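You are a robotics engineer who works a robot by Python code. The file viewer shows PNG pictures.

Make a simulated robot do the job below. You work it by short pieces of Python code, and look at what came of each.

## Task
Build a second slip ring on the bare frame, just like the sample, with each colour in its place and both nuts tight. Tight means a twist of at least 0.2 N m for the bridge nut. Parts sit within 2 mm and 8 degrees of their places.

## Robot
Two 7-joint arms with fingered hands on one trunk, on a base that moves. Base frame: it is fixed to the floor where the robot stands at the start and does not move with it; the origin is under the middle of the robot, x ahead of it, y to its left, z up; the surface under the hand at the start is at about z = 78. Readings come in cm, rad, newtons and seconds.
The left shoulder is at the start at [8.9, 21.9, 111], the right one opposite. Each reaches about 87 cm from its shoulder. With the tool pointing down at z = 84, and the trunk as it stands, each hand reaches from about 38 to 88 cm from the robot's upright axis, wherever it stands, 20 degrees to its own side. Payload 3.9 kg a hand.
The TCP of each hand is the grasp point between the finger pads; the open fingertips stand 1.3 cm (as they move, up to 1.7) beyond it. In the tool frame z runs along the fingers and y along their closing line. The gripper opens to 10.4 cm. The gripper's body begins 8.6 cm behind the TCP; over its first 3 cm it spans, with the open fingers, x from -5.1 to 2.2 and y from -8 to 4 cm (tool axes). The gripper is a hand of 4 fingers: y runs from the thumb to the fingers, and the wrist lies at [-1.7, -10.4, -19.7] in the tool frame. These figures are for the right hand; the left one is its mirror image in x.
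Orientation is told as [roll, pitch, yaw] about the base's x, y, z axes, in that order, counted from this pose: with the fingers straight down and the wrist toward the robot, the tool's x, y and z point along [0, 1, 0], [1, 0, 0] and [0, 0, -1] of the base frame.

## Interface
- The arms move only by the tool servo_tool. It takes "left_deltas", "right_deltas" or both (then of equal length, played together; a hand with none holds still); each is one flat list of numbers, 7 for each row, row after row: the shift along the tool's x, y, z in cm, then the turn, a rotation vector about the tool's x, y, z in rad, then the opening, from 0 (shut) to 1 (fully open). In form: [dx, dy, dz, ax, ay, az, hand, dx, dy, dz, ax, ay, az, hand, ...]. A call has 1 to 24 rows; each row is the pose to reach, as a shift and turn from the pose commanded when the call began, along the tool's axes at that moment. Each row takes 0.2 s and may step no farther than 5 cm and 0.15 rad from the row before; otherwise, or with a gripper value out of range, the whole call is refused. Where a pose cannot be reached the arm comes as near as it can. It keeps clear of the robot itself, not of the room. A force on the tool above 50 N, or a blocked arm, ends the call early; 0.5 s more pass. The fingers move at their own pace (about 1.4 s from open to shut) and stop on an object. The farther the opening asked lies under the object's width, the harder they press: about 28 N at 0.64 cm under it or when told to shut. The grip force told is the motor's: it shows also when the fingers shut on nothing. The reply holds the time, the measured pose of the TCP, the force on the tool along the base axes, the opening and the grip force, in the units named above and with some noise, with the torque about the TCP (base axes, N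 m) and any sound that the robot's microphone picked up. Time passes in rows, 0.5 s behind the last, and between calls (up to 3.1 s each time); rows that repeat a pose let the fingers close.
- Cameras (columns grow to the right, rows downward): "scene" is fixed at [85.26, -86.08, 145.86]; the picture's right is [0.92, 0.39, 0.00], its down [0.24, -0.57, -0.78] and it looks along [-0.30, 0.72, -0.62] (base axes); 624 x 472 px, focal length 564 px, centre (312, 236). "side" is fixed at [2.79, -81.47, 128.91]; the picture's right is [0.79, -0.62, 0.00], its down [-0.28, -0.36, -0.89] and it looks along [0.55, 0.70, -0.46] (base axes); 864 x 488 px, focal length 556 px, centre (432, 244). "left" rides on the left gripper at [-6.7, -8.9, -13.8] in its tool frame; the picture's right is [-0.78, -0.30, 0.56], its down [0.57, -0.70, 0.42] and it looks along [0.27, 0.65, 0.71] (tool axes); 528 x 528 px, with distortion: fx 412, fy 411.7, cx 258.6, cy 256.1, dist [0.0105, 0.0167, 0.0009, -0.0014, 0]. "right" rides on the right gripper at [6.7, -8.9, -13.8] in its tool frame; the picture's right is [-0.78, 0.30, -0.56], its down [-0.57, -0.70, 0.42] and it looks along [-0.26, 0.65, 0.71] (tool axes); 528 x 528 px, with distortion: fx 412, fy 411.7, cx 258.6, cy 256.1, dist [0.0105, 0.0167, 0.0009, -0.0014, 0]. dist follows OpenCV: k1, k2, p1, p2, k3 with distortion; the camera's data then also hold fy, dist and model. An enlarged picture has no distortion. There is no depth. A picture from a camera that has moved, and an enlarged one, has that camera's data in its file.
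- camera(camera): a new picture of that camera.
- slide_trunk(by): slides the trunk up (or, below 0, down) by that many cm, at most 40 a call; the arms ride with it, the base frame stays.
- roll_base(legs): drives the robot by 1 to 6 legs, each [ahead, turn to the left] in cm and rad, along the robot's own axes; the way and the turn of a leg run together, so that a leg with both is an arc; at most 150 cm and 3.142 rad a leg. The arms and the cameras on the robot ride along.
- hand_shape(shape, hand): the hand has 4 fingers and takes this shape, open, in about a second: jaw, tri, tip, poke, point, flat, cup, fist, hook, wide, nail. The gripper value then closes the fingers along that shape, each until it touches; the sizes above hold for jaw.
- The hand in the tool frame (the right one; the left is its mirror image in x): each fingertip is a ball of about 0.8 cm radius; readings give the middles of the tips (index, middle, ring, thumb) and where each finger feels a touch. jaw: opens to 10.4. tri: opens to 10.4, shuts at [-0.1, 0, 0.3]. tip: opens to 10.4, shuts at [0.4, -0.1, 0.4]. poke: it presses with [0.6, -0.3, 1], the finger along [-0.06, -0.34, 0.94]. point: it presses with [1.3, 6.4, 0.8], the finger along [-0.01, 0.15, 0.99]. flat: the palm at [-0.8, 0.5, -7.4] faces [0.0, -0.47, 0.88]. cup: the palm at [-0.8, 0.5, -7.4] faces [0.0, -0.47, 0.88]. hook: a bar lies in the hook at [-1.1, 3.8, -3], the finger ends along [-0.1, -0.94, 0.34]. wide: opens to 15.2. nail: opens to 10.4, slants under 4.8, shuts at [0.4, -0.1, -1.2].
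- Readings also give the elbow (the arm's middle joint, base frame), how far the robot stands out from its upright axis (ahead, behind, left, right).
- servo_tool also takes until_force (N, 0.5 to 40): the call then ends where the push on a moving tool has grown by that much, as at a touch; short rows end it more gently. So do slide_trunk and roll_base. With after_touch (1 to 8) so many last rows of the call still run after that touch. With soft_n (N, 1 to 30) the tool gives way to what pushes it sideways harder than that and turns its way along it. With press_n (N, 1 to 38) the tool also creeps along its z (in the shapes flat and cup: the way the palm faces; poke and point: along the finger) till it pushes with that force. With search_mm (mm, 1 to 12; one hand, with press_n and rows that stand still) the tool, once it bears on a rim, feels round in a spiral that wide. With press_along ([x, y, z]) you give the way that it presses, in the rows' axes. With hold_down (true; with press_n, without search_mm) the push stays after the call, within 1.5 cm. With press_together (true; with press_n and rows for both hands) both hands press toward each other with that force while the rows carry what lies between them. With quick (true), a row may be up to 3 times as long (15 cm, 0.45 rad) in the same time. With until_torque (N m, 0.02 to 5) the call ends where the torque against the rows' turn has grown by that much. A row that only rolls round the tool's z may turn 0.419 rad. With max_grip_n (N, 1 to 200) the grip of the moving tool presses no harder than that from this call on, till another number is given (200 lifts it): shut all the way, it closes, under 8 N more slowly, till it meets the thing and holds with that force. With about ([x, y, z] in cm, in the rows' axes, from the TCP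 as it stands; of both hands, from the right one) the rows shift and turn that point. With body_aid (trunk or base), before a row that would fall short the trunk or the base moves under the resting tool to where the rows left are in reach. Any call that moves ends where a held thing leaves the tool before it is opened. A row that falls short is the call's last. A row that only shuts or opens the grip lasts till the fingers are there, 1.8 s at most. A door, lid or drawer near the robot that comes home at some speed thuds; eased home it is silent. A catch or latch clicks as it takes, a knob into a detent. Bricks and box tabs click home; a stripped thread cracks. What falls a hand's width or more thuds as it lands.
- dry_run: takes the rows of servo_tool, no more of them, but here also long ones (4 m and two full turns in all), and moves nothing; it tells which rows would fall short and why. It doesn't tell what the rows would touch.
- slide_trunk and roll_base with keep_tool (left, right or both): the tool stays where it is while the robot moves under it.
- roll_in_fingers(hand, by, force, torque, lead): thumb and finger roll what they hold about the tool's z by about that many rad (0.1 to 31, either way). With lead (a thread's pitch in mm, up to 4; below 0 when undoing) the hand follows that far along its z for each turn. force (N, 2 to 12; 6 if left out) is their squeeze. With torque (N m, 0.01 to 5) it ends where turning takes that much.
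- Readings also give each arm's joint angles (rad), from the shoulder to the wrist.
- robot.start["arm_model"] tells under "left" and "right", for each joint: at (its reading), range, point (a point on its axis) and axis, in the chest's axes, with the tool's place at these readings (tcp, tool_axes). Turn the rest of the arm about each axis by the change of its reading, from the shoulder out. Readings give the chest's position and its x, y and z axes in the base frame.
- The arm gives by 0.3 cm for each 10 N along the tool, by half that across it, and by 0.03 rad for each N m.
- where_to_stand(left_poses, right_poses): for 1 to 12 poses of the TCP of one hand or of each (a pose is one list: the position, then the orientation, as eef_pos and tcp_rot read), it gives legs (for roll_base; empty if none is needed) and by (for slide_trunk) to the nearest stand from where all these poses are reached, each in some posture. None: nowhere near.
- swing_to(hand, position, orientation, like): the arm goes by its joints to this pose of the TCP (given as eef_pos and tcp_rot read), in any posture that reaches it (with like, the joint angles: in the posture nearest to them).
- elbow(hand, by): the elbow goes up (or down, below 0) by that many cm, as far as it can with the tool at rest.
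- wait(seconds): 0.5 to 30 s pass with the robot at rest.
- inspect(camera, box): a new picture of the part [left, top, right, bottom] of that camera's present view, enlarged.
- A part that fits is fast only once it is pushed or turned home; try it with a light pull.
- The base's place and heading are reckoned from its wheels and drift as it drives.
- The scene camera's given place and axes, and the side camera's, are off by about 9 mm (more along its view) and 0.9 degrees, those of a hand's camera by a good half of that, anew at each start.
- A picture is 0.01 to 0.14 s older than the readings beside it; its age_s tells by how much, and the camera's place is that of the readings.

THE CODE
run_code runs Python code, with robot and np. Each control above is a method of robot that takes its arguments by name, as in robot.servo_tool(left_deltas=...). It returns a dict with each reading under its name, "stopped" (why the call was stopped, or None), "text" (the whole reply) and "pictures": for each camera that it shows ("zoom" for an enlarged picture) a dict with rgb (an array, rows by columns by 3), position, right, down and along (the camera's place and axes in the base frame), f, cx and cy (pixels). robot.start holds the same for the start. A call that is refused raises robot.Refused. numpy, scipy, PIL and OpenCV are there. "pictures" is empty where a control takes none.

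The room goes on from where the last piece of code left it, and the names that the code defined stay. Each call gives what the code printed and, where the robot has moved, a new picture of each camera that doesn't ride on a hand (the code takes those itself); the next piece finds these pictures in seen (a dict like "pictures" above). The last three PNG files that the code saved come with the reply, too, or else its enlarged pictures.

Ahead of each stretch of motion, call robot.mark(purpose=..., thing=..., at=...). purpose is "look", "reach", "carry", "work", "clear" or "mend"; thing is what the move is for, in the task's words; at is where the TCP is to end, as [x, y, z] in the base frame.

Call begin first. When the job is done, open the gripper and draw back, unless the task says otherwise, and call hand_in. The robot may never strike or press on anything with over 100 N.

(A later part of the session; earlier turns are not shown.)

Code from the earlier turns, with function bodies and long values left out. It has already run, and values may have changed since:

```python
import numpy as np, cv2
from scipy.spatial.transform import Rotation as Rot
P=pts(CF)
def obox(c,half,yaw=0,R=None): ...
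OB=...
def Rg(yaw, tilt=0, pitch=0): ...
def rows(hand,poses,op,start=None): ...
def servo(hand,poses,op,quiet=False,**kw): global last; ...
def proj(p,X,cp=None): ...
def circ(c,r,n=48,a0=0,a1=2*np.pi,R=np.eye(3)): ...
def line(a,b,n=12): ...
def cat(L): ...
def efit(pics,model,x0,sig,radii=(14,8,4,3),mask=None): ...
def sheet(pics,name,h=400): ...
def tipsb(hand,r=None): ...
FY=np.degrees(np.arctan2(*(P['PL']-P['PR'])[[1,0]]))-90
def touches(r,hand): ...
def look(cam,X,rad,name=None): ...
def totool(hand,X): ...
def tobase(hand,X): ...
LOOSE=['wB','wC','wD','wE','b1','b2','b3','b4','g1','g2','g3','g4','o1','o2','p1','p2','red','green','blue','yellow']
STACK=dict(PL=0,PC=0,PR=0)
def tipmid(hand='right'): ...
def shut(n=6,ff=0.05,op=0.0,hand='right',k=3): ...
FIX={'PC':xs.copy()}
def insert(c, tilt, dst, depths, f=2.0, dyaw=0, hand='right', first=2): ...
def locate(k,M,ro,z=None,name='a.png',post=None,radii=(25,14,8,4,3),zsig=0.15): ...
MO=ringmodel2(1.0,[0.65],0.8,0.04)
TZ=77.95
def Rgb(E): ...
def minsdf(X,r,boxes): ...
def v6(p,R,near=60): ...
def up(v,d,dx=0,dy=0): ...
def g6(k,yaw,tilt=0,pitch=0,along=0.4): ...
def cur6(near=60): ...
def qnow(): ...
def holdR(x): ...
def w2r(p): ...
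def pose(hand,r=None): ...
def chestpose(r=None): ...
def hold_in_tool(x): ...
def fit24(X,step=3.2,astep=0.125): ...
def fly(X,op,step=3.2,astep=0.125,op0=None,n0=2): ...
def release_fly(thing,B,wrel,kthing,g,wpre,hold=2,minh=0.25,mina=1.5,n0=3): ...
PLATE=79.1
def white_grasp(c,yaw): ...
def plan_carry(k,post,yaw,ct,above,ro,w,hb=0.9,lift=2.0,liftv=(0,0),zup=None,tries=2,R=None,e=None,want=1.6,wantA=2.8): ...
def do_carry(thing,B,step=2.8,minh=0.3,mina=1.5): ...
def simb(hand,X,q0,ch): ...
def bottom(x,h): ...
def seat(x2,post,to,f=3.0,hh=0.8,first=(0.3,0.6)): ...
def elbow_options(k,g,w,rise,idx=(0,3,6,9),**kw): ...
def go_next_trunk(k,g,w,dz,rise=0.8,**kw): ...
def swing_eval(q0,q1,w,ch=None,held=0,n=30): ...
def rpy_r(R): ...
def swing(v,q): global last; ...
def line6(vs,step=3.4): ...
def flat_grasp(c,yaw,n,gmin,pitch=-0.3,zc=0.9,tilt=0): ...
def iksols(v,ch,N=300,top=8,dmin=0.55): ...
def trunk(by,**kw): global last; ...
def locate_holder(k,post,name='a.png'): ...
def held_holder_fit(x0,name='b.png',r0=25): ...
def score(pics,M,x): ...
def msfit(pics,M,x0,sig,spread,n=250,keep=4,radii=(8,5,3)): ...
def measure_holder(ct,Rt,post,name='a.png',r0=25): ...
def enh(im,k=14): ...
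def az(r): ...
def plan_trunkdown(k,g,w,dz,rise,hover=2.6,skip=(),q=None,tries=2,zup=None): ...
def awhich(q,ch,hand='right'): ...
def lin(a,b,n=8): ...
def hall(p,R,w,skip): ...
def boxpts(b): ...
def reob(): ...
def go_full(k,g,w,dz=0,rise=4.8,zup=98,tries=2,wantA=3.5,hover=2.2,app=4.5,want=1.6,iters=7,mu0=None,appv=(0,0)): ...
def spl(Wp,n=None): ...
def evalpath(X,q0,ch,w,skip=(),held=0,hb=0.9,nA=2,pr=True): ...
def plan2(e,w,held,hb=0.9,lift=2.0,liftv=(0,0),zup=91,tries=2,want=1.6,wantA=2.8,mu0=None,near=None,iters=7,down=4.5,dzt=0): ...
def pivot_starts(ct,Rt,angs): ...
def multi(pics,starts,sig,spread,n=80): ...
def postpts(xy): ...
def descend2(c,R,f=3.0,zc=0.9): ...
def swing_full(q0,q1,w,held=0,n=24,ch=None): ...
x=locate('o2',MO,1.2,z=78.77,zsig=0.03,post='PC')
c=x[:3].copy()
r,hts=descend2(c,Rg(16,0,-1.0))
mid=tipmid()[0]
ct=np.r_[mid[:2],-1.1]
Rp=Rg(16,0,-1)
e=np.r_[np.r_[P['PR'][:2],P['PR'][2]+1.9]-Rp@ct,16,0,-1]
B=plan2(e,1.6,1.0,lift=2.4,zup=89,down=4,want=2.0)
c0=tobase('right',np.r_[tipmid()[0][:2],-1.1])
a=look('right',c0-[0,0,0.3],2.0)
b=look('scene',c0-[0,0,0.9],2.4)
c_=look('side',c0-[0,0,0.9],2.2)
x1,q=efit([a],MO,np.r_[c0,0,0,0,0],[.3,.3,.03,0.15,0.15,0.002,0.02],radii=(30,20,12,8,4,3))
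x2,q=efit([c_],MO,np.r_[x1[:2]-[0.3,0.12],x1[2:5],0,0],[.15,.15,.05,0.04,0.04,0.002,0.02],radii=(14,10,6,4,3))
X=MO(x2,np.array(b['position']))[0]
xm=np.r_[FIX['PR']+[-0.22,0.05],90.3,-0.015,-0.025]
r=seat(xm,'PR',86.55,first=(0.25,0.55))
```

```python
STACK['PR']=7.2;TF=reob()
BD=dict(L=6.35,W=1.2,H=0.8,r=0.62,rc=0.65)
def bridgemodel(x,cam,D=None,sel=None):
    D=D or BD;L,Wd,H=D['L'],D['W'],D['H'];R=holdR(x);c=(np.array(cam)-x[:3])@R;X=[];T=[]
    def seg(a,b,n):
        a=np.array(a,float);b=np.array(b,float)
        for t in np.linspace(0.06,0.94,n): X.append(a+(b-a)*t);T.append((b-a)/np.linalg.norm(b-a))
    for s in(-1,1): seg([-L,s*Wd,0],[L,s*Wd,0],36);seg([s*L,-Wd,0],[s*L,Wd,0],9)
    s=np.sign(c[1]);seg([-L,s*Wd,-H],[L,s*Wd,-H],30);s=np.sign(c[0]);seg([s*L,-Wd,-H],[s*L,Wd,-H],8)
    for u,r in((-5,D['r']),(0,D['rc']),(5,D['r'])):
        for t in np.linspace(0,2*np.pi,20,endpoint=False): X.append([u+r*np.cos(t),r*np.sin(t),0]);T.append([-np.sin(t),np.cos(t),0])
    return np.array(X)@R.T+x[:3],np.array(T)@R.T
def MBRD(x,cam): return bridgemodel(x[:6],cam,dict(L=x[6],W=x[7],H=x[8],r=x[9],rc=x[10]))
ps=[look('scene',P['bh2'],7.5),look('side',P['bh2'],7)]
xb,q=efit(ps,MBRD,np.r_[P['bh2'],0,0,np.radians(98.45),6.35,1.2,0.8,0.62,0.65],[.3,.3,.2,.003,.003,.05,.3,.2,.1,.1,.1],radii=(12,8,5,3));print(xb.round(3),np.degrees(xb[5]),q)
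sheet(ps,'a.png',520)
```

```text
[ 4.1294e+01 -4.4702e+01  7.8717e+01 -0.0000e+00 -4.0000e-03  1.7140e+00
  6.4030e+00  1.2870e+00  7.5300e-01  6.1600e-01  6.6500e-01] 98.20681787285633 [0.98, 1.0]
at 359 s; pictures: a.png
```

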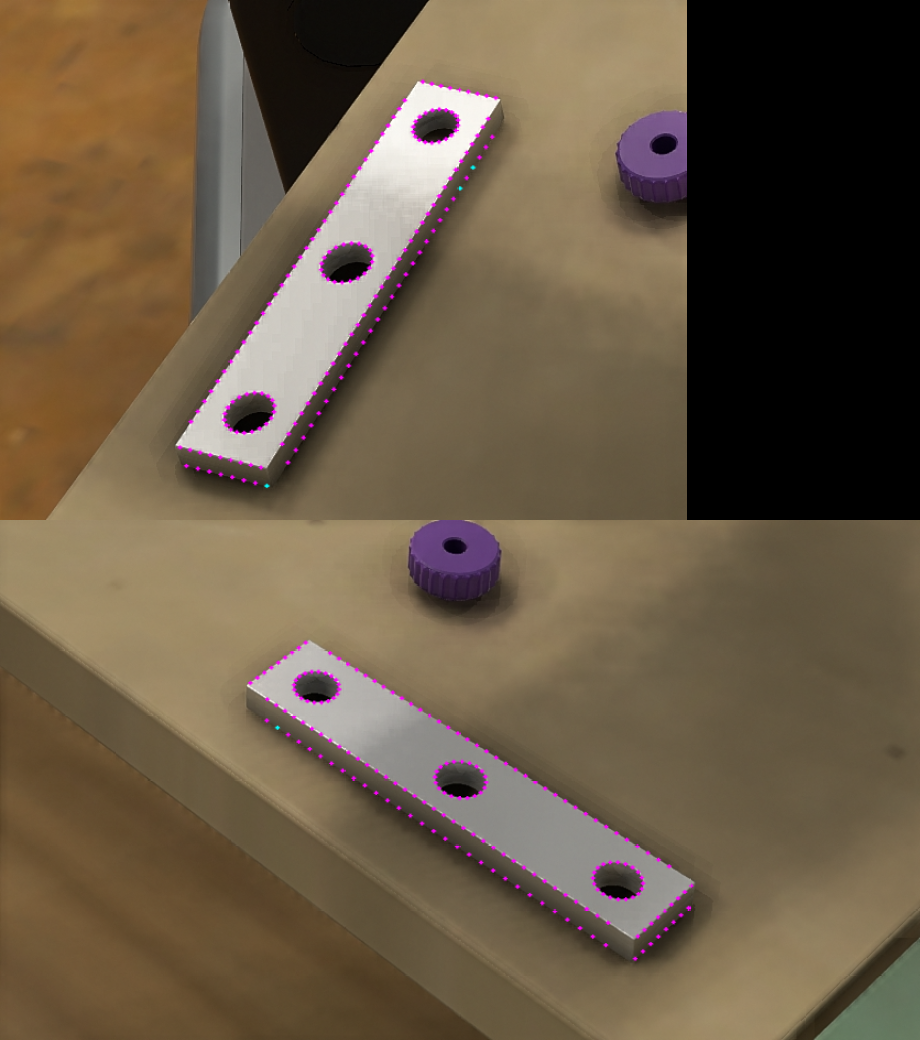

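```python
BD.update(L=6.4,W=1.29,H=0.78,r=0.617,rc=0.665);MBR=lambda x,cam: bridgemodel(x,cam)
P['bridge']=np.r_[xb[:2],78.75];BYAW=np.degrees(xb[5])
Rr=Rg(-3,0,-1);g=np.r_[np.r_[P['bridge'][:2],TZ+1.0]-Rr@[0.47,-0.15,-1.2],-3,0,-1]
B=go_full('bridge',g,3.7,0,rise=3.6,zup=88,tries=2,wantA=2.8,want=2.0);print(B['hc'].round(1),B['X'].round(0)[::3])
pl=fit24(B['X'])[0];d=robot.dry_run(right_deltas=rows('right',pl,0.3));print(d['text'][:100]);assert 'every row' in d['text']
r=release_fly('orange spacer',B,3.0,'bridge',g,3.7)
a=look('right',P['bridge'],6);x,q=efit([a],MBR,np.r_[P['bridge'][:2],78.76,0,0,np.radians(BYAW)],[1,1,0.03,1e-4,1e-4,0.05],radii=(20,12,6,3));print(x.round(2),np.degrees(x[5]),q)
sheet([a,look('scene',np.r_[P['PC'][:2],84],7),look('side',np.r_[P['PC'][:2],84],6.5)],'a.png',420)
```

```text
0 [-3.  0. -1.] cost 109 hand 2.0 arm 5.1 [('table', 17.3, 15), ('PR', 26.6, 13)] lim 0.24 err 0.0 zmax 90 [-0.83 -0.12  1.06  1.69  1.24 -0.86 -0.96]
[0.3 0.9 1.5 2.  2.1 2.  2.3 3.1 4.2 5.8 6.  6.  6.  6.  6.  6.  6.  6.
 5.8 4.5] [[ 59. -29.  85.  16.   1.   0.]
 [ 59. -29.  90.  16.   1.   0.]
 [ 56. -32.  90.  13.   2.  -0.]
 [ 52. -36.  90.   8.   2.  -0.]
 [ 46. -41.  87.   2.   1.  -1.]
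 [ 43. -44.  84.  -2.   0.  -1.]
 [ 41. -45.  82.  -3.   0.  -1.]]
every row is in reach
right fingertips at the last pose, as now bent (base frame): [[41.9, -45.1, 81
t 363.7 stop None pos [40.75, -45.79, 79.82] rot [ 0.3 -0.9 -3.4] F [0.9, 0.8, 0.3] T [0.04, -0.01, 0.01] open 3.66 grip 0.1 tips [0.97, 2.51, -1.23] [-0.03, -2.72, -1.27] elb [9.27, -23.45, 115.51] q [-1.03, -0.012, 0.855, 1.751, 1.363, -0.719, -0.862] chest [11.15, 3.74, 131.9]
[] gap 3.72 miss [ 0.11 -0.08 -0.13  0.21  0.29  0.08]
q [-1.03 -0.01  0.86  1.75  1.36 -0.72 -0.86] elbow [ 10. -23. 115.] arm 8.4 lim 0.12 [[0.97, 2.51, -1.23], [-1.06, -0.39, -4.57], [-2.98, -0.74, -5.39], [-0.03, -2.72, -1.27]]
[ 41.6  -44.54  78.76   0.    -0.     1.72] 98.28893131252897 [1.0]
at 364 s; pictures: scene, side, a.png
```

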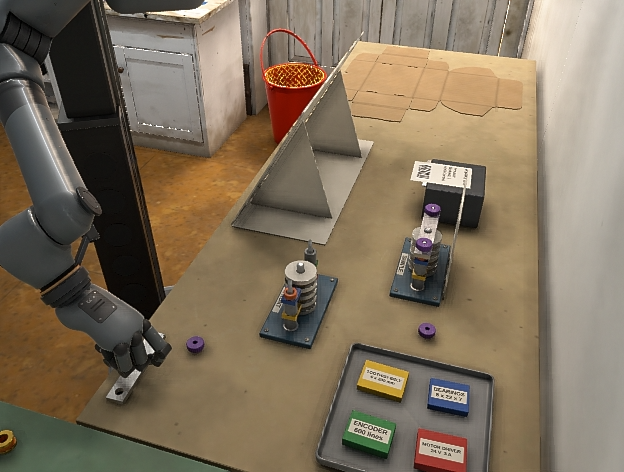

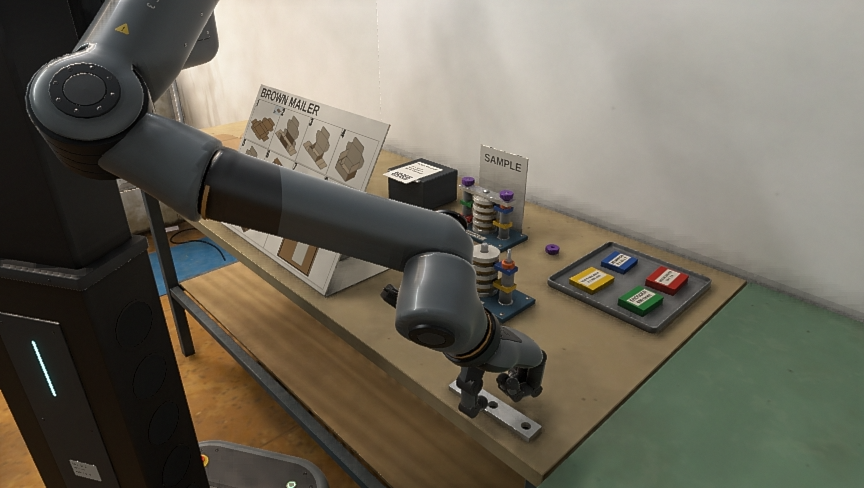

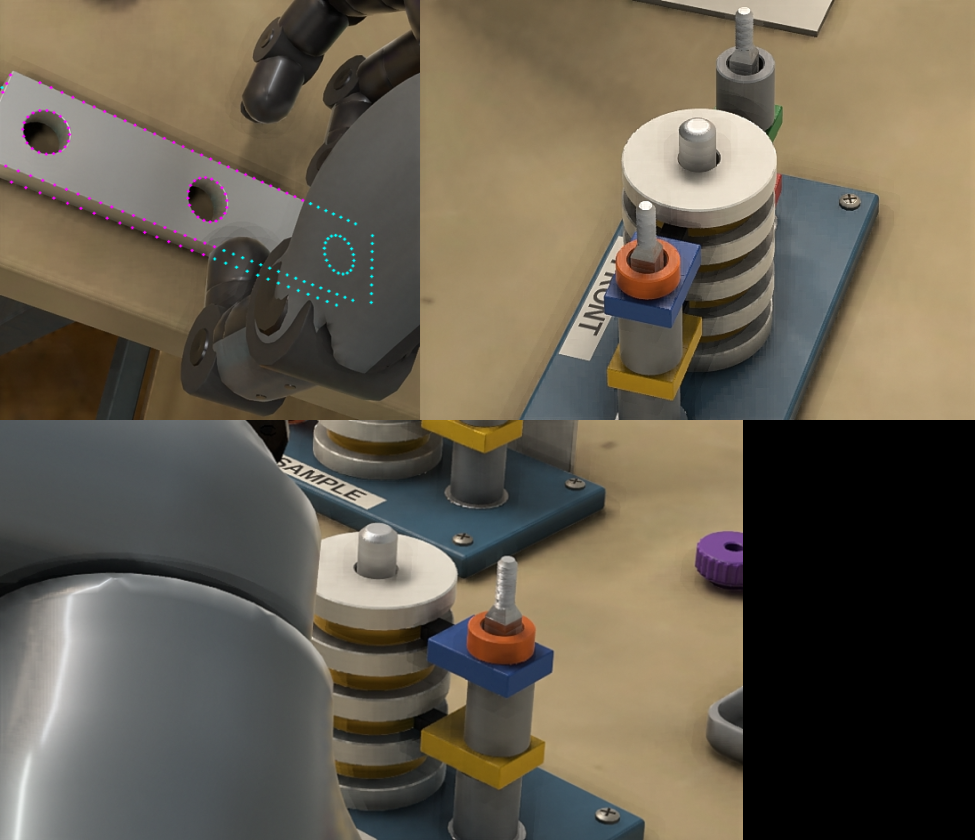

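```python
c=np.r_[x[:2]-[0.17,0.0],78.75];r,hts=descend2(c,Rg(-3,0,-0.6));assert r['stopped'] and hts.max()<1.25
r=shut(7,ff=0.15);print(tipsb('right').round(2))
a=look('right',c,6);xh,q=efit([a],MBR,x,[.5,.5,0.02,1e-4,1e-4,0.05],radii=(14,8,5,3));print(xh.round(2),np.degrees(xh[5]),q,totool('right',xh[:3]).round(2))
b=look('scene',c,7.5);s=look('side',c,7);xf,q=efit([b,s],MBR,np.r_[xb[:6]],[.3,.3,0.1,.01,.01,0.05],radii=(12,8,5,3));print(xf.round(2),np.degrees(xf[3:]).round(1),q)
sheet([a,b,s],'a.png',420)
```

```text
t 365.9 stop stopped in row 8 (right hand): the force on the tool changed by as much as was asked; the commanded pose now lies on the row's line, as far along as the tool got pos [40.59, -45.53, 77.58] rot [-0.1 -0.5 -3.3] F [0.2, 0.1, 0.9] T [0.03, 0.0, 0.0] open 3.71 grip 0.1 tips [0.97, 2.51, -1.23] [-0.03, -2.72, -1.27] elb [9.78, -23.28, 114.25] q [-0.993, -0.005, 0.838, 1.693, 1.354, -0.691, -0.892] chest [11.15, 3.75, 131.89]
['right_touch: [[1.28, 2.07, -0.41], -, -, -]'] [0.88 0.88] off [-0.13  0.02] [('table', 17.1, 15), ('PR', 26.3, 13)]
t 367.2 stop None pos [40.76, -45.74, 77.54] rot [-0.1 -0.5 -3.3] F [-1.4, 0.4, 0.9] T [-0.02, 0.0, 0.03] open 2.3 grip 7.6 tips [0.91, 1.66, -1.19] [0.09, -1.98, -1.35] elb [9.99, -23.08, 114.6] q [-0.991, -0.002, 0.84, 1.686, 1.356, -0.691, -0.894] chest [11.13, 3.73, 131.9]
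['right_touch: [[0.58, 1.21, -1.04], -, -, [0.17, -1.42, -1.24]]'] gap 2.13
[[ 43.25 -44.38  78.74]
 [ 41.05 -46.36  82.45]
 [ 40.69 -48.2   83.28]
 [ 39.58 -45.03  78.87]]
[ 41.55 -44.71  78.76   0.    -0.     1.73] 98.93513305062724 [0.97] [ 0.51 -0.03 -1.22]
[ 41.18 -44.72  78.72  -0.    -0.     1.72] [-0.  -0.2 98.8] [0.82, 0.86]
at 367 s; pictures: scene, side, a.png
```

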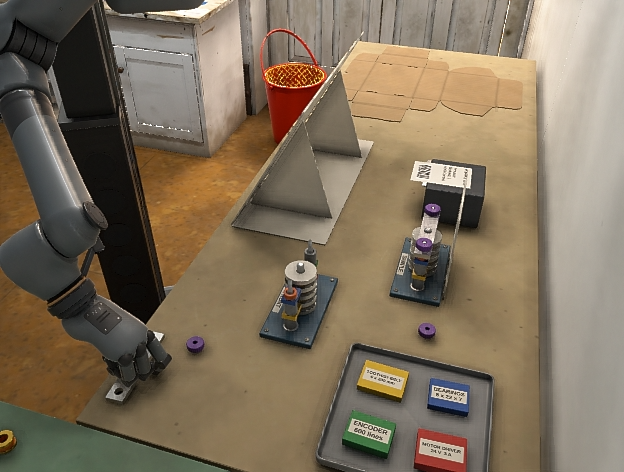

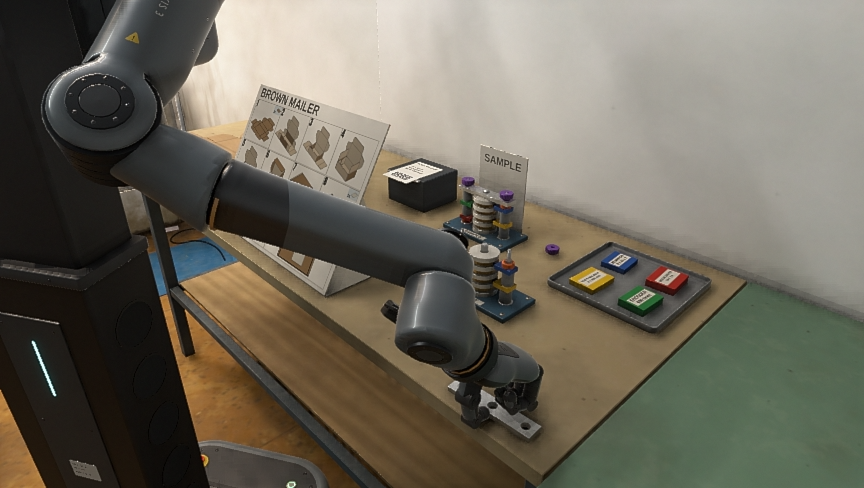

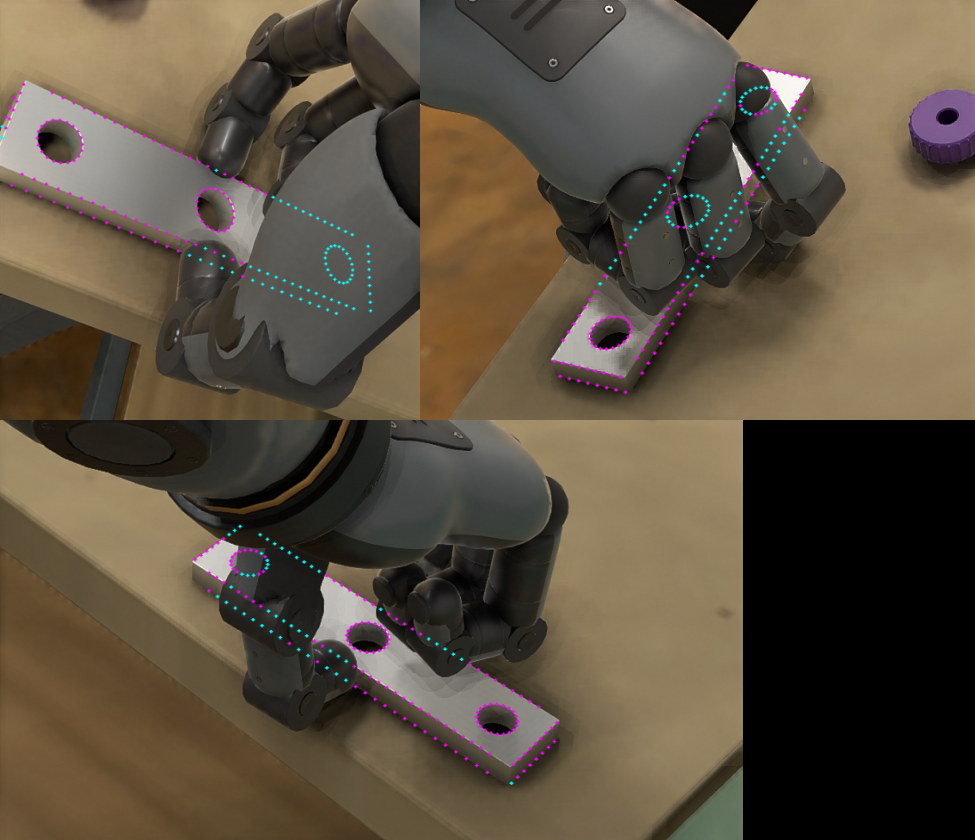

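```python
ct,Rt=hold_in_tool(xh);ct[2]=-1.17;ct[1]=-0.15
Rw=Rot.from_euler('z',FY+90,degrees=True).as_matrix();Rp=Rw@Rt.T;e=v6(np.r_[P['PC'][:2],90.9]-Rp@ct,Rp,0);print(e.round(1))
robot.mark(purpose='carry',thing='bridge',at=[float(v) for v in w2r(e[:3]-[0,0,3.5])])
h,Rh=pose('right');r=servo('right',[(h+[0,0,z],Rh) for z in (0.4,1.0,1.8,2.6)],0.0);print(touches(r,'right'),tipmid())
def bridge_fit(x0,cams=('scene','side'),name='a.png',radii=(22,14,8,5,3)):
    a=look('right',x0[:3],6);xa,q=efit([a],MBR,x0,[.4,.4,0.03,.15,.15,0.05],radii=radii);print('hand ',xa[:3].round(2),np.degrees(xa[3:]).round(1),q)
    ps=[look(cm,x0[:3],7.5 if cm=='scene' else 7) for cm in cams];xf,q,s=msfit(ps,MBR,np.r_[xa[:2]-[0.3,0.08],xa[2:]],[.3,.3,0.3,.05,.03,0.03],np.array([.15,.15,.15,.02,.02,.01]),radii=(6,4,3));print('fixed',xf[:3].round(2),np.degrees(xf[3:]).round(1),q,np.round(s,1))
    sheet([a]+ps,name,420);return xa,xf
xa,xf=bridge_fit(np.r_[tobase('right',ct),0,0,xh[5]])
```

```text
[ 58.3 -24.5  89.7  -5.6  -0.1  -0.5]
t 368.5 stop None pos [40.61, -45.6, 80.16] rot [ 0.  -0.6 -3.3] F [0.6, -0.5, -0.4] T [-0.03, -0.03, 0.02] open 2.05 grip 6.9 tips [0.89, 1.72, -1.13] [0.04, -2.0, -1.29] elb [8.84, -23.01, 115.67] q [-1.04, -0.017, 0.845, 1.773, 1.335, -0.717, -0.833] chest [11.14, 3.75, 131.9]
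['right_touch: [[0.65, 1.08, -1.01], -, -, [0.08, -1.45, -1.3]]'] (array([ 0.465, -0.14 , -1.21 ]), np.float64(2.2192276706161413))
hand  [ 41.38 -44.6   81.33] [-1.100e+00  1.000e-01  1.002e+02] [0.98]
fixed [ 41.19 -44.72  81.25] [-7.000e-01  1.000e-01  1.003e+02] [0.81, 0.9] [32.9 32.9 32.9 32.9]
at 368 s; pictures: scene, side, a.png
```

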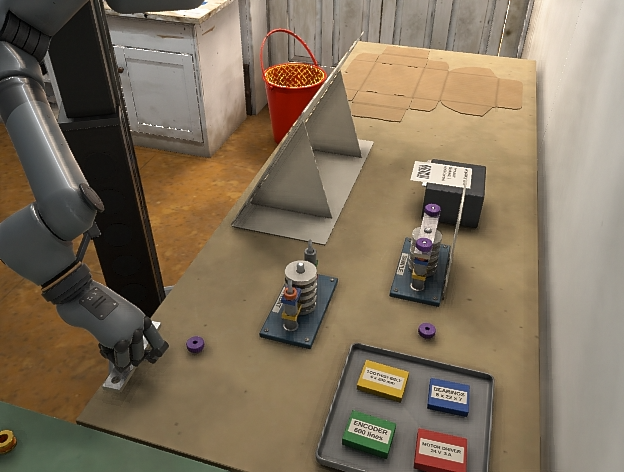

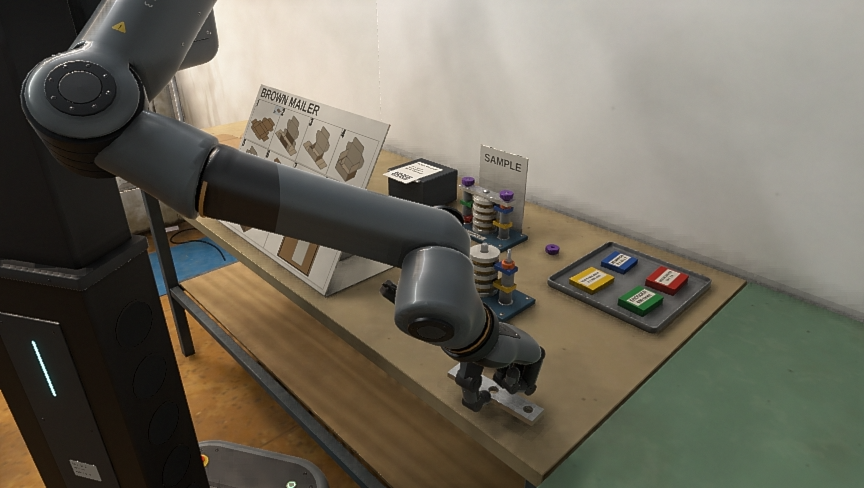

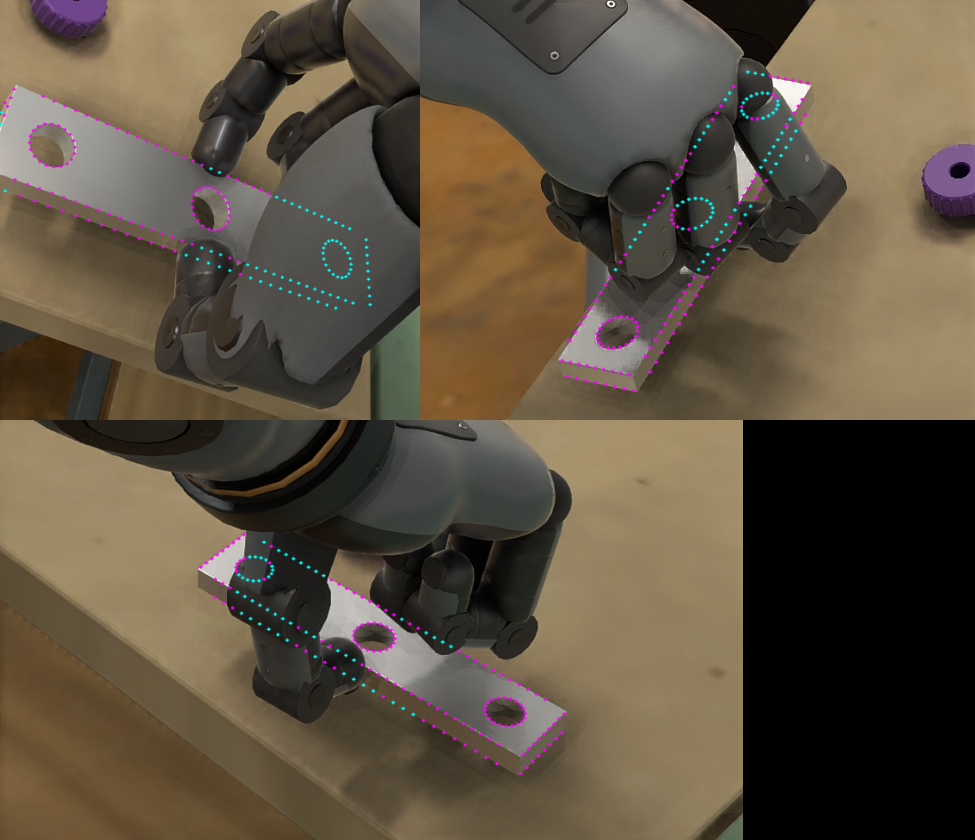

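```python
xh=np.r_[tobase('right',ct),(xa[3:]+xf[3:])/2];_,Rt=hold_in_tool(xh);Rp=Rw@Rt.T;e=v6(np.r_[P['PC'][:2]+[0.25,0.05],90.9]-Rp@ct,Rp,0);print(e.round(1))
c6=cur6(0);X=spl([c6,[42.2,-43.6,84,-3.5,0,-0.6],[46.5,-39,88.8,-4.8,0.2,-0.6],[52.5,-31.8,91.4,-6,0.5,-0.6],up(e,1.5,-1.2,-1.5),e])
E=evalpath(X,qnow(),chestpose(),2.3)
bp=np.array([[u,v,-0.4] for u in np.linspace(-6,6,13) for v in(-0.9,0.9)])@Rt.T+ct
bc=minsdf(np.einsum('mij,kj->mki',Rgb(X[:,3:]),bp)+X[:,None,:3],np.full(len(bp),0.55),[v for k,v in OB.items() if k!='table']);print(bc.round(1))
assert bc[:-2].min()>1.7 and bc.min()>1 and E['hc'].min()>1
r=fly(X,0.0,2.4)
h,Rh=pose('right');Rb=Rh@Rt;xa,xf=bridge_fit(np.r_[tobase('right',ct),-Rb[1,2],Rb[0,2],np.arctan2(Rb[1,0],Rb[0,0])]);print('offset',(xf[:2]-FIX['PC']).round(2),(xa[:2]-P['PC'][:2]).round(2))
```

```text
[ 58.5 -24.5  89.7  -6.9   0.9  -0.7]
hc [4.5 5.1 6.  6.  6.  6.  6.  6.  6.  6.  6.  5.7 4.7 4.2 3.9 3.8 4.  3.5
 2.4] 
ac [6.7 5.5 4.7 4.3 4.1 3.9 3.8 3.7 3.7 3.7 3.8 3.8 4.  4.1 4.3 4.5 4.6 4.8
 5. ] 
lim 0.13 err 0.07 q [-0.76 -0.15  0.55  2.31  0.27 -1.    0.1 ] elbow [ 14. -17. 109.] arm 5.0 lim 0.20
[4.4 4.9 6.  6.  6.  6.  6.  6.  6.  6.  6.  6.  6.  5.2 4.5 3.9 3.3 2.5
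 1.4]
t 372.0 stop None pos [58.05, -25.3, 89.3] rot [ 0.7 -1.  -7.7] F [-0.3, -0.3, -0.7] T [0.02, 0.01, 0.03] open 2.07 grip 6.7 tips [0.9, 1.68, -1.22] [0.15, -1.97, -1.3] elb [12.57, -21.9, 111.15] q [-0.881, 0.014, 0.433, 2.292, 0.246, -0.901, 0.309] chest [11.19, 3.59, 131.75]
['right_touch: [[0.68, 1.06, -1.04], -, -, [0.2, -1.38, -1.11]]'] gap 2.13 miss [ 0.13 -0.14 -0.42 -0.2  -0.18 -0.35]
hand  [ 58.61 -24.09  90.45] [-1.2 -2.3 93.1] [0.89]
fixed [ 58.43 -24.25  90.5 ] [-0.4 -2.1 92.9] [0.74, 0.89] [32.6 31.7 31.8 32.7]
offset [ 0.25 -0.26] [ 0.45 -0.09]
at 372 s; pictures: scene, side, a.png
```

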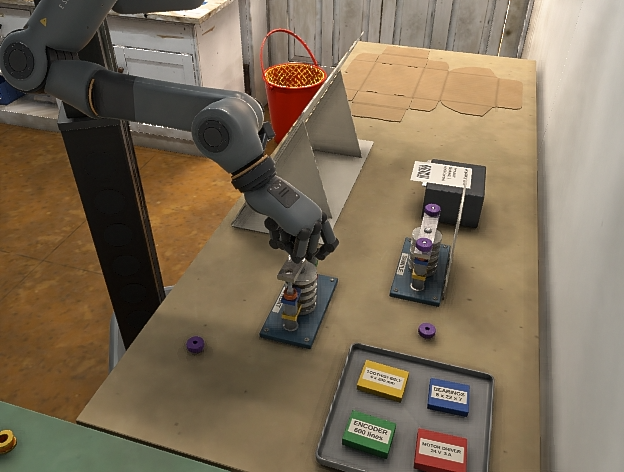

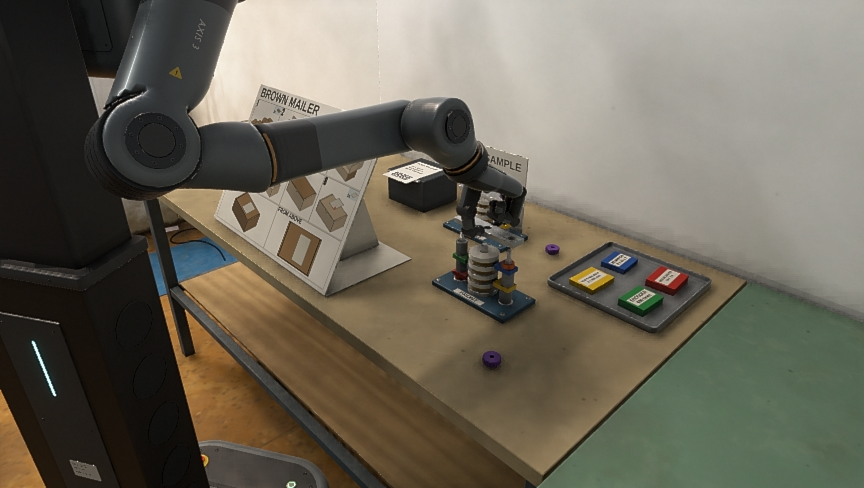

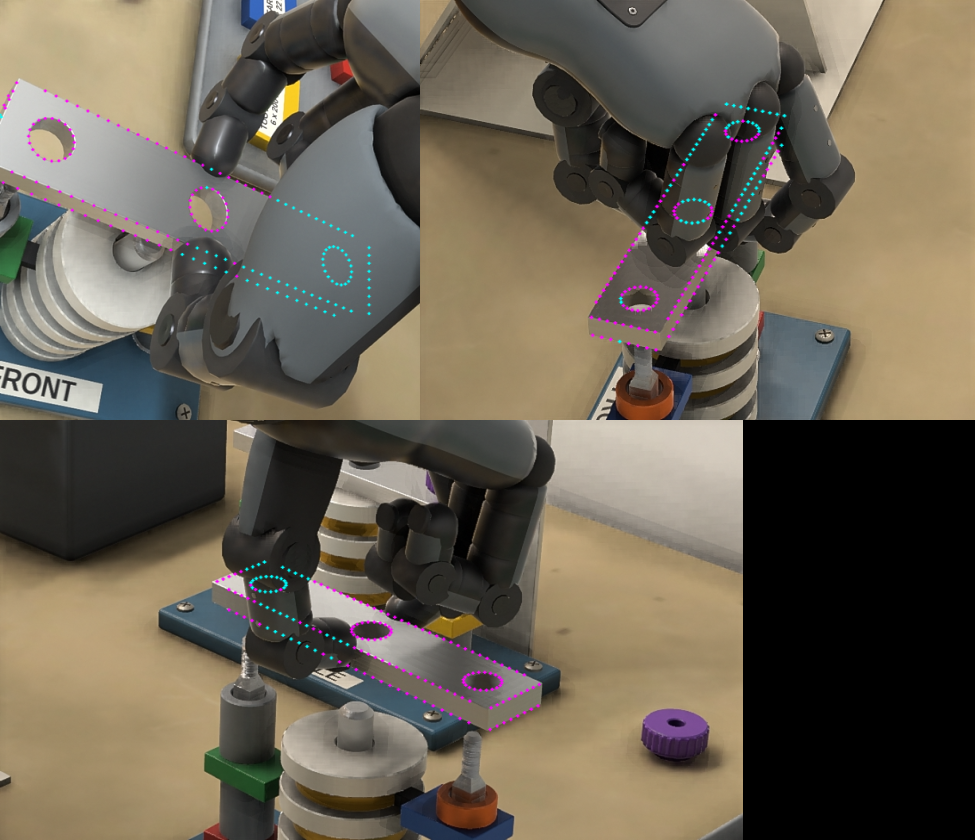

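```python
tl=(xa[3:5]+xf[3:5])/2;d=xf[2]-87.3
zs=[0.2,0.5,0.8,1.15,1.5,1.85,2.2,2.5,2.8,d]
r=insert(xf[:3]-[0,0,0.4],tl,FIX['PC'],zs,f=2.5,dyaw=FY+90-np.degrees((xa[5]+xf[5])/2),first=3)
xa2,xf2=bridge_fit(np.r_[FIX['PC']+[0.25,0.1],87.3,0,0,np.radians(FY+90)],radii=(14,8,5,3));print('offset',(xf2[:2]-FIX['PC']).round(2))
```

```text
t 374.3 stop None pos [57.88, -24.99, 86.23] rot [ 1.4  1.7 -4.7] F [-1.1, -1.3, -1.0] T [0.01, 0.02, -0.02] open 2.04 grip 8.0 tips [0.9, 1.68, -1.22] [0.15, -1.97, -1.3] elb [13.25, -23.13, 111.31] q [-0.871, 0.058, 0.415, 2.208, 0.314, -0.867, 0.257] chest [11.18, 3.62, 131.75]
['right_touch: [[0.61, 1.11, -0.96], -, -, [0.19, -1.37, -1.15]]'] went down 3.07
hand  [ 58.51 -23.84  87.31] [-2.6 -0.2 96.6] [0.95]
fixed [ 58.08 -23.96  87.48] [-2.7 -0.3 96.7] [0.75, 0.85] [34.6 34.6 34.5 31.5]
offset [-0.1   0.03]
at 374 s; pictures: scene, side, a.png
```

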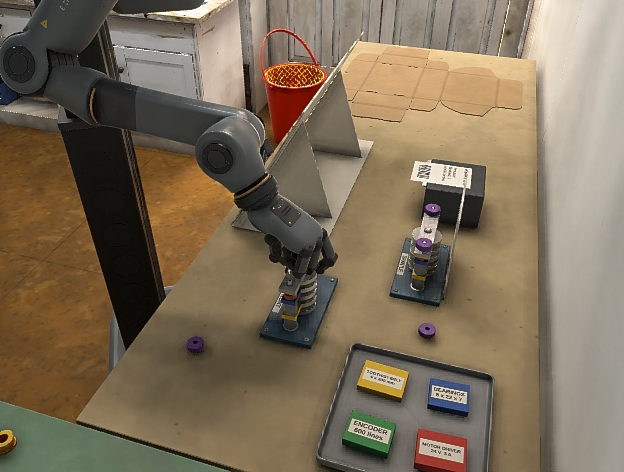

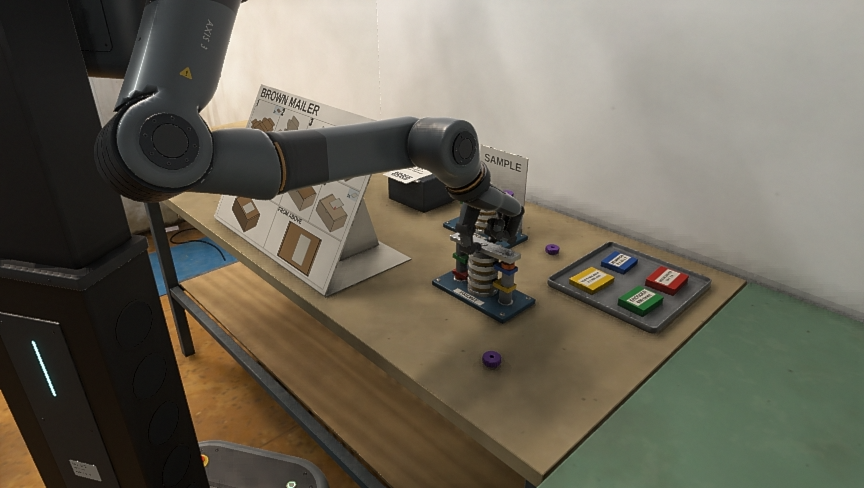

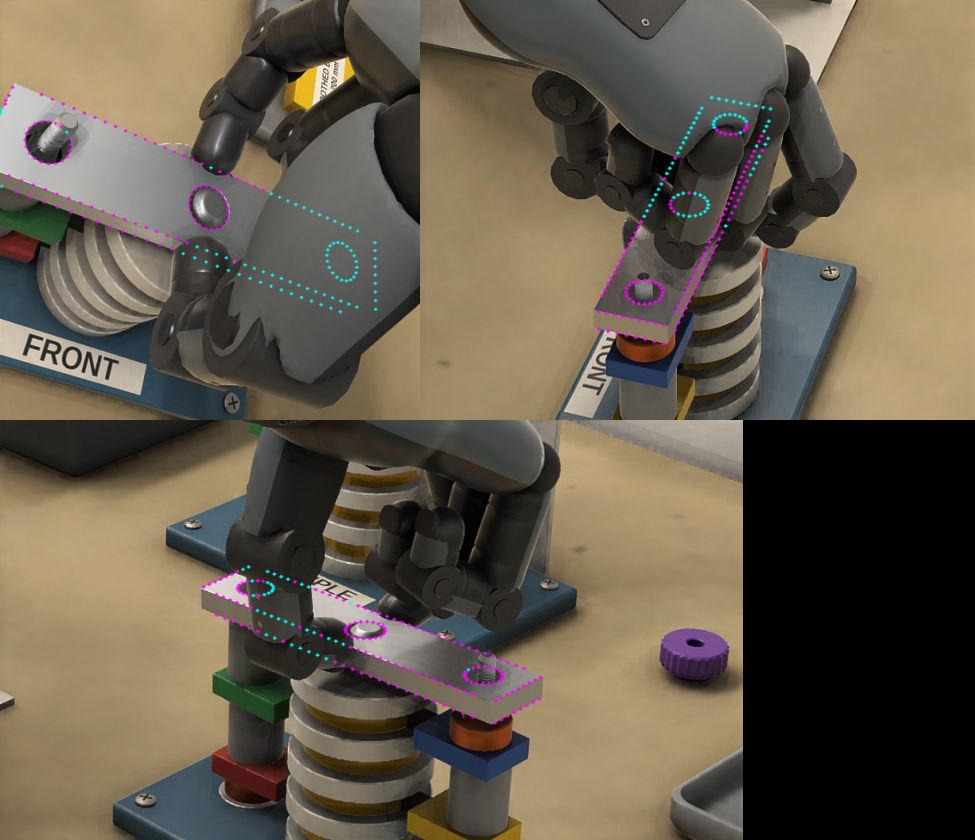

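```python
ps=[look('scene',np.r_[P['p1'][:2],78.7],2.0),look('side',np.r_[P['p1'][:2],78.7],1.8),look('side',np.r_[P['p2'][:2],78.7],1.8),look('scene',np.r_[74.5,-12,87.6],2.4)]
sheet(ps,'b.png',420)
ND=dict(ro=1.28,h=0.95,ri=0.3)
def nutmodel(x,o,D=None):
    D=D or ND;R=Rot.from_rotvec([x[3],x[4],0]).as_matrix();v=R.T@(o-x[:3]);a=np.arctan2(v[1],v[0]);n=R[:,2]
    return cat([circ(x[:3]-n*0.03,D['ro']-0.04,30,a+np.pi/2,a+1.5*np.pi,R),circ(x[:3]-n*D['h'],D['ro']-0.02,22,a-1.3,a+1.3,R),circ(x[:3],D['ro']-0.08,20,a-1.3,a+1.3,R),circ(x[:3],D['ri'],20,R=R),line(x[:3]+R@(D['ro']*np.r_[-np.sin(a),np.cos(a),0])-0.15*n,x[:3]+R@(D['ro']*np.r_[-np.sin(a),np.cos(a),0])-0.8*n,6),line(x[:3]-R@(D['ro']*np.r_[-np.sin(a),np.cos(a),0])-0.15*n,x[:3]-R@(D['ro']*np.r_[-np.sin(a),np.cos(a),0])-0.8*n,6)])
MND=lambda x,o: nutmodel(x[:5],o,dict(ro=x[5],h=x[6],ri=x[7]))
ps=[look('scene',np.r_[P['p1'][:2],78.8],2.0),look('side',np.r_[P['p1'][:2],78.8],1.8)]
xn,q=efit(ps,MND,np.r_[P['p1'],0,0,1.28,0.95,0.3],[.3,.3,.2,1e-3,1e-3,.1,.2,.1],radii=(25,14,8,5,3));print(xn.round(3),q);sheet(ps,'a.png',420)
```

```text
[ 47.129 -38.203  79.304   0.     -0.      1.324   0.846   0.335] [0.86, 0.71]
at 374 s; pictures: b.png, a.png
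```

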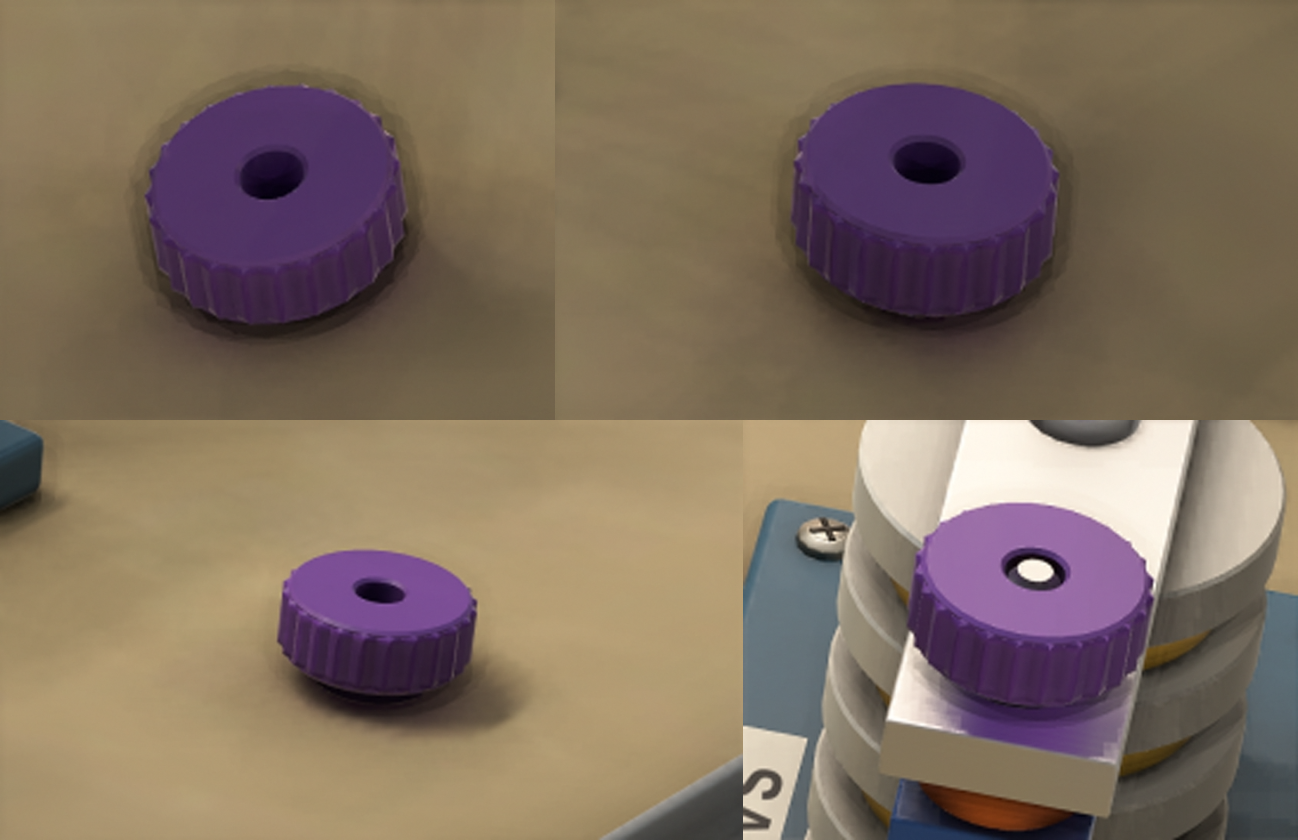

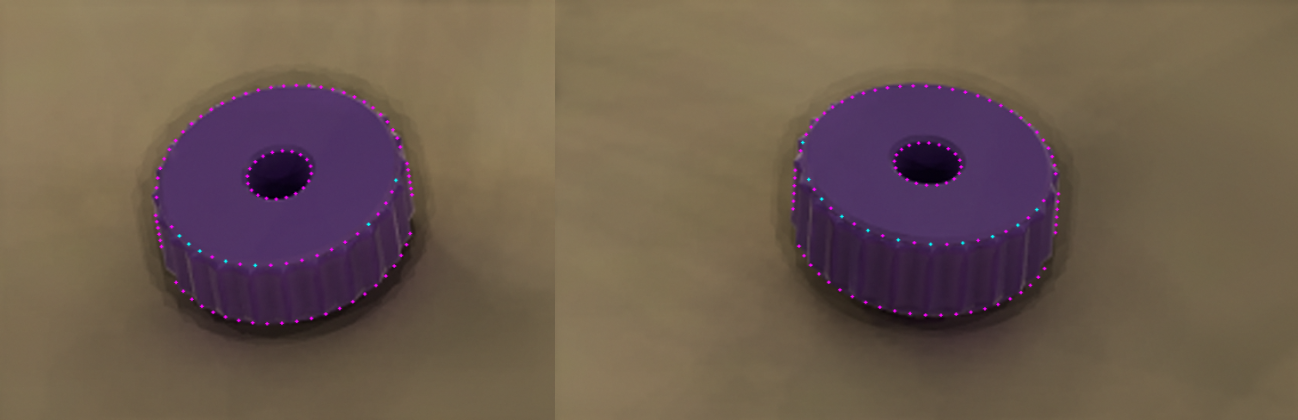

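```python
ND.update(ro=1.32,h=0.86,ri=0.335);MN=lambda x,o: nutmodel(x[:5],o,dict(ro=ND['ro']+x[5],h=ND['h'],ri=ND['ri']+x[6]))
P['p1']=np.r_[xn[:2],79.33]
h,Rh=pose('right');r=servo('right',[(h+[0.05,0,-0.12],Rh),(h+[0.08,0,-0.27],Rh)],0.0,until_force=2.0);print(touches(r,'right'))
_reobB=reob
def reob():
    TF=_reobB();OB['bridge']=obox(np.r_[P['PC'][:2],86.65],[1.3,6.4,0.4],FY)
    for k in NUTS: OB['nut'+k]=obox(np.r_[P[k][:2],87.8],[1.25,1.25,0.7],FY)
    return TF
NUTS=[];TF=reob()
g=g6('p1',20,0,-0.8);B=go_full('p1',g,3.8,0,rise=3.2,zup=89,tries=2,wantA=2.8,want=2.0);print(B['hc'].round(1),B['X'].round(0)[::3])
r=release_fly('bridge',B,3.8,'bridge nut',g,3.8)
x=locate('p1',MN,1.5,z=79.35,zsig=0.03)
ps=[look('scene',np.r_[FIX['PC'],86.5],7.5),look('side',np.r_[FIX['PC'],86.5],7)]
xf,q=efit(ps,MBR,np.r_[FIX['PC'],87.03,0,0,np.radians(FY+90)],[.3,.3,0.3,.05,.03,0.03],radii=(10,6,4,3));print('bridge',(xf[:3]-np.r_[FIX['PC'],PLATE+8]).round(2),np.degrees(xf[3:]).round(1),q);sheet(ps,'b.png',450)
```

```text
t 375.0 stop None pos [57.66, -25.09, 85.97] rot [ 1.4  1.7 -4.7] F [-0.5, -1.6, -0.3] T [0.04, 0.02, 0.0] open 2.04 grip 6.5 tips [0.9, 1.68, -1.22] [0.15, -1.97, -1.3] elb [13.36, -22.91, 111.36] q [-0.867, 0.056, 0.414, 2.199, 0.312, -0.86, 0.255] chest [11.18, 3.63, 131.75]
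['right_touch: [[0.7, 1.16, -0.98], -, -, [0.3, -1.37, -1.1]]']
0 [20.  0. -1.] cost 123 hand 2.0 arm 6.0 [('table', 15.1, 15), ('bridge', 20.1, 13)] lim 0.19 err 0.0 zmax 91 [-0.82 -0.02  0.92  1.76  1.27 -0.98 -1.13]
[-0.   1.3  2.5  2.8  3.   3.1  2.8  2.1  2.   2.   2.7  3.5  4.4  5.2
  5.8  6.   6.   5.1] [[ 58. -24.  86.  -4.   1.   2.]
 [ 58. -25.  90.  -4.   2.   2.]
 [ 56. -27.  91.   1.   3.   1.]
 [ 53. -32.  89.   8.   3.   0.]
 [ 50. -36.  86.  16.   1.  -0.]
 [ 48. -38.  83.  20.   0.  -1.]]
t 379.0 stop None pos [46.97, -38.98, 80.03] rot [-0.2 -0.4 19. ] F [-0.1, 0.1, 0.5] T [0.01, 0.0, 0.0] open 3.78 grip 0.1 tips [1.0, 2.57, -1.07] [-0.06, -2.78, -1.31] elb [11.61, -28.35, 118.01] q [-1.082, 0.208, 0.641, 1.827, 1.452, -0.702, -0.986] chest [11.12, 3.76, 132.02]
[] gap 3.86 miss [ 0.27  0.18 -0.02 -0.39 -0.17  0.4 ]
q [-1.08  0.21  0.64  1.83  1.45 -0.7  -0.99] elbow [ 12. -28. 118.] arm 13.0 lim 0.07 [[1.0, 2.57, -1.07], [-1.18, -0.28, -4.61], [-3.04, -0.68, -5.5], [-0.06, -2.78, -1.31]]
p1 [ 4.7302e+01 -3.8037e+01  7.9317e+01 -0.0000e+00 -0.0000e+00 -1.0000e-03
 -0.0000e+00] [0.75] was [ 47.13 -38.2   79.33]
bridge [-0.03  0.04 -0.11] [ 0.1 -0.9 97.9] [0.92, 0.82]
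at 379 s; pictures: scene, side, a.png, b.png
```

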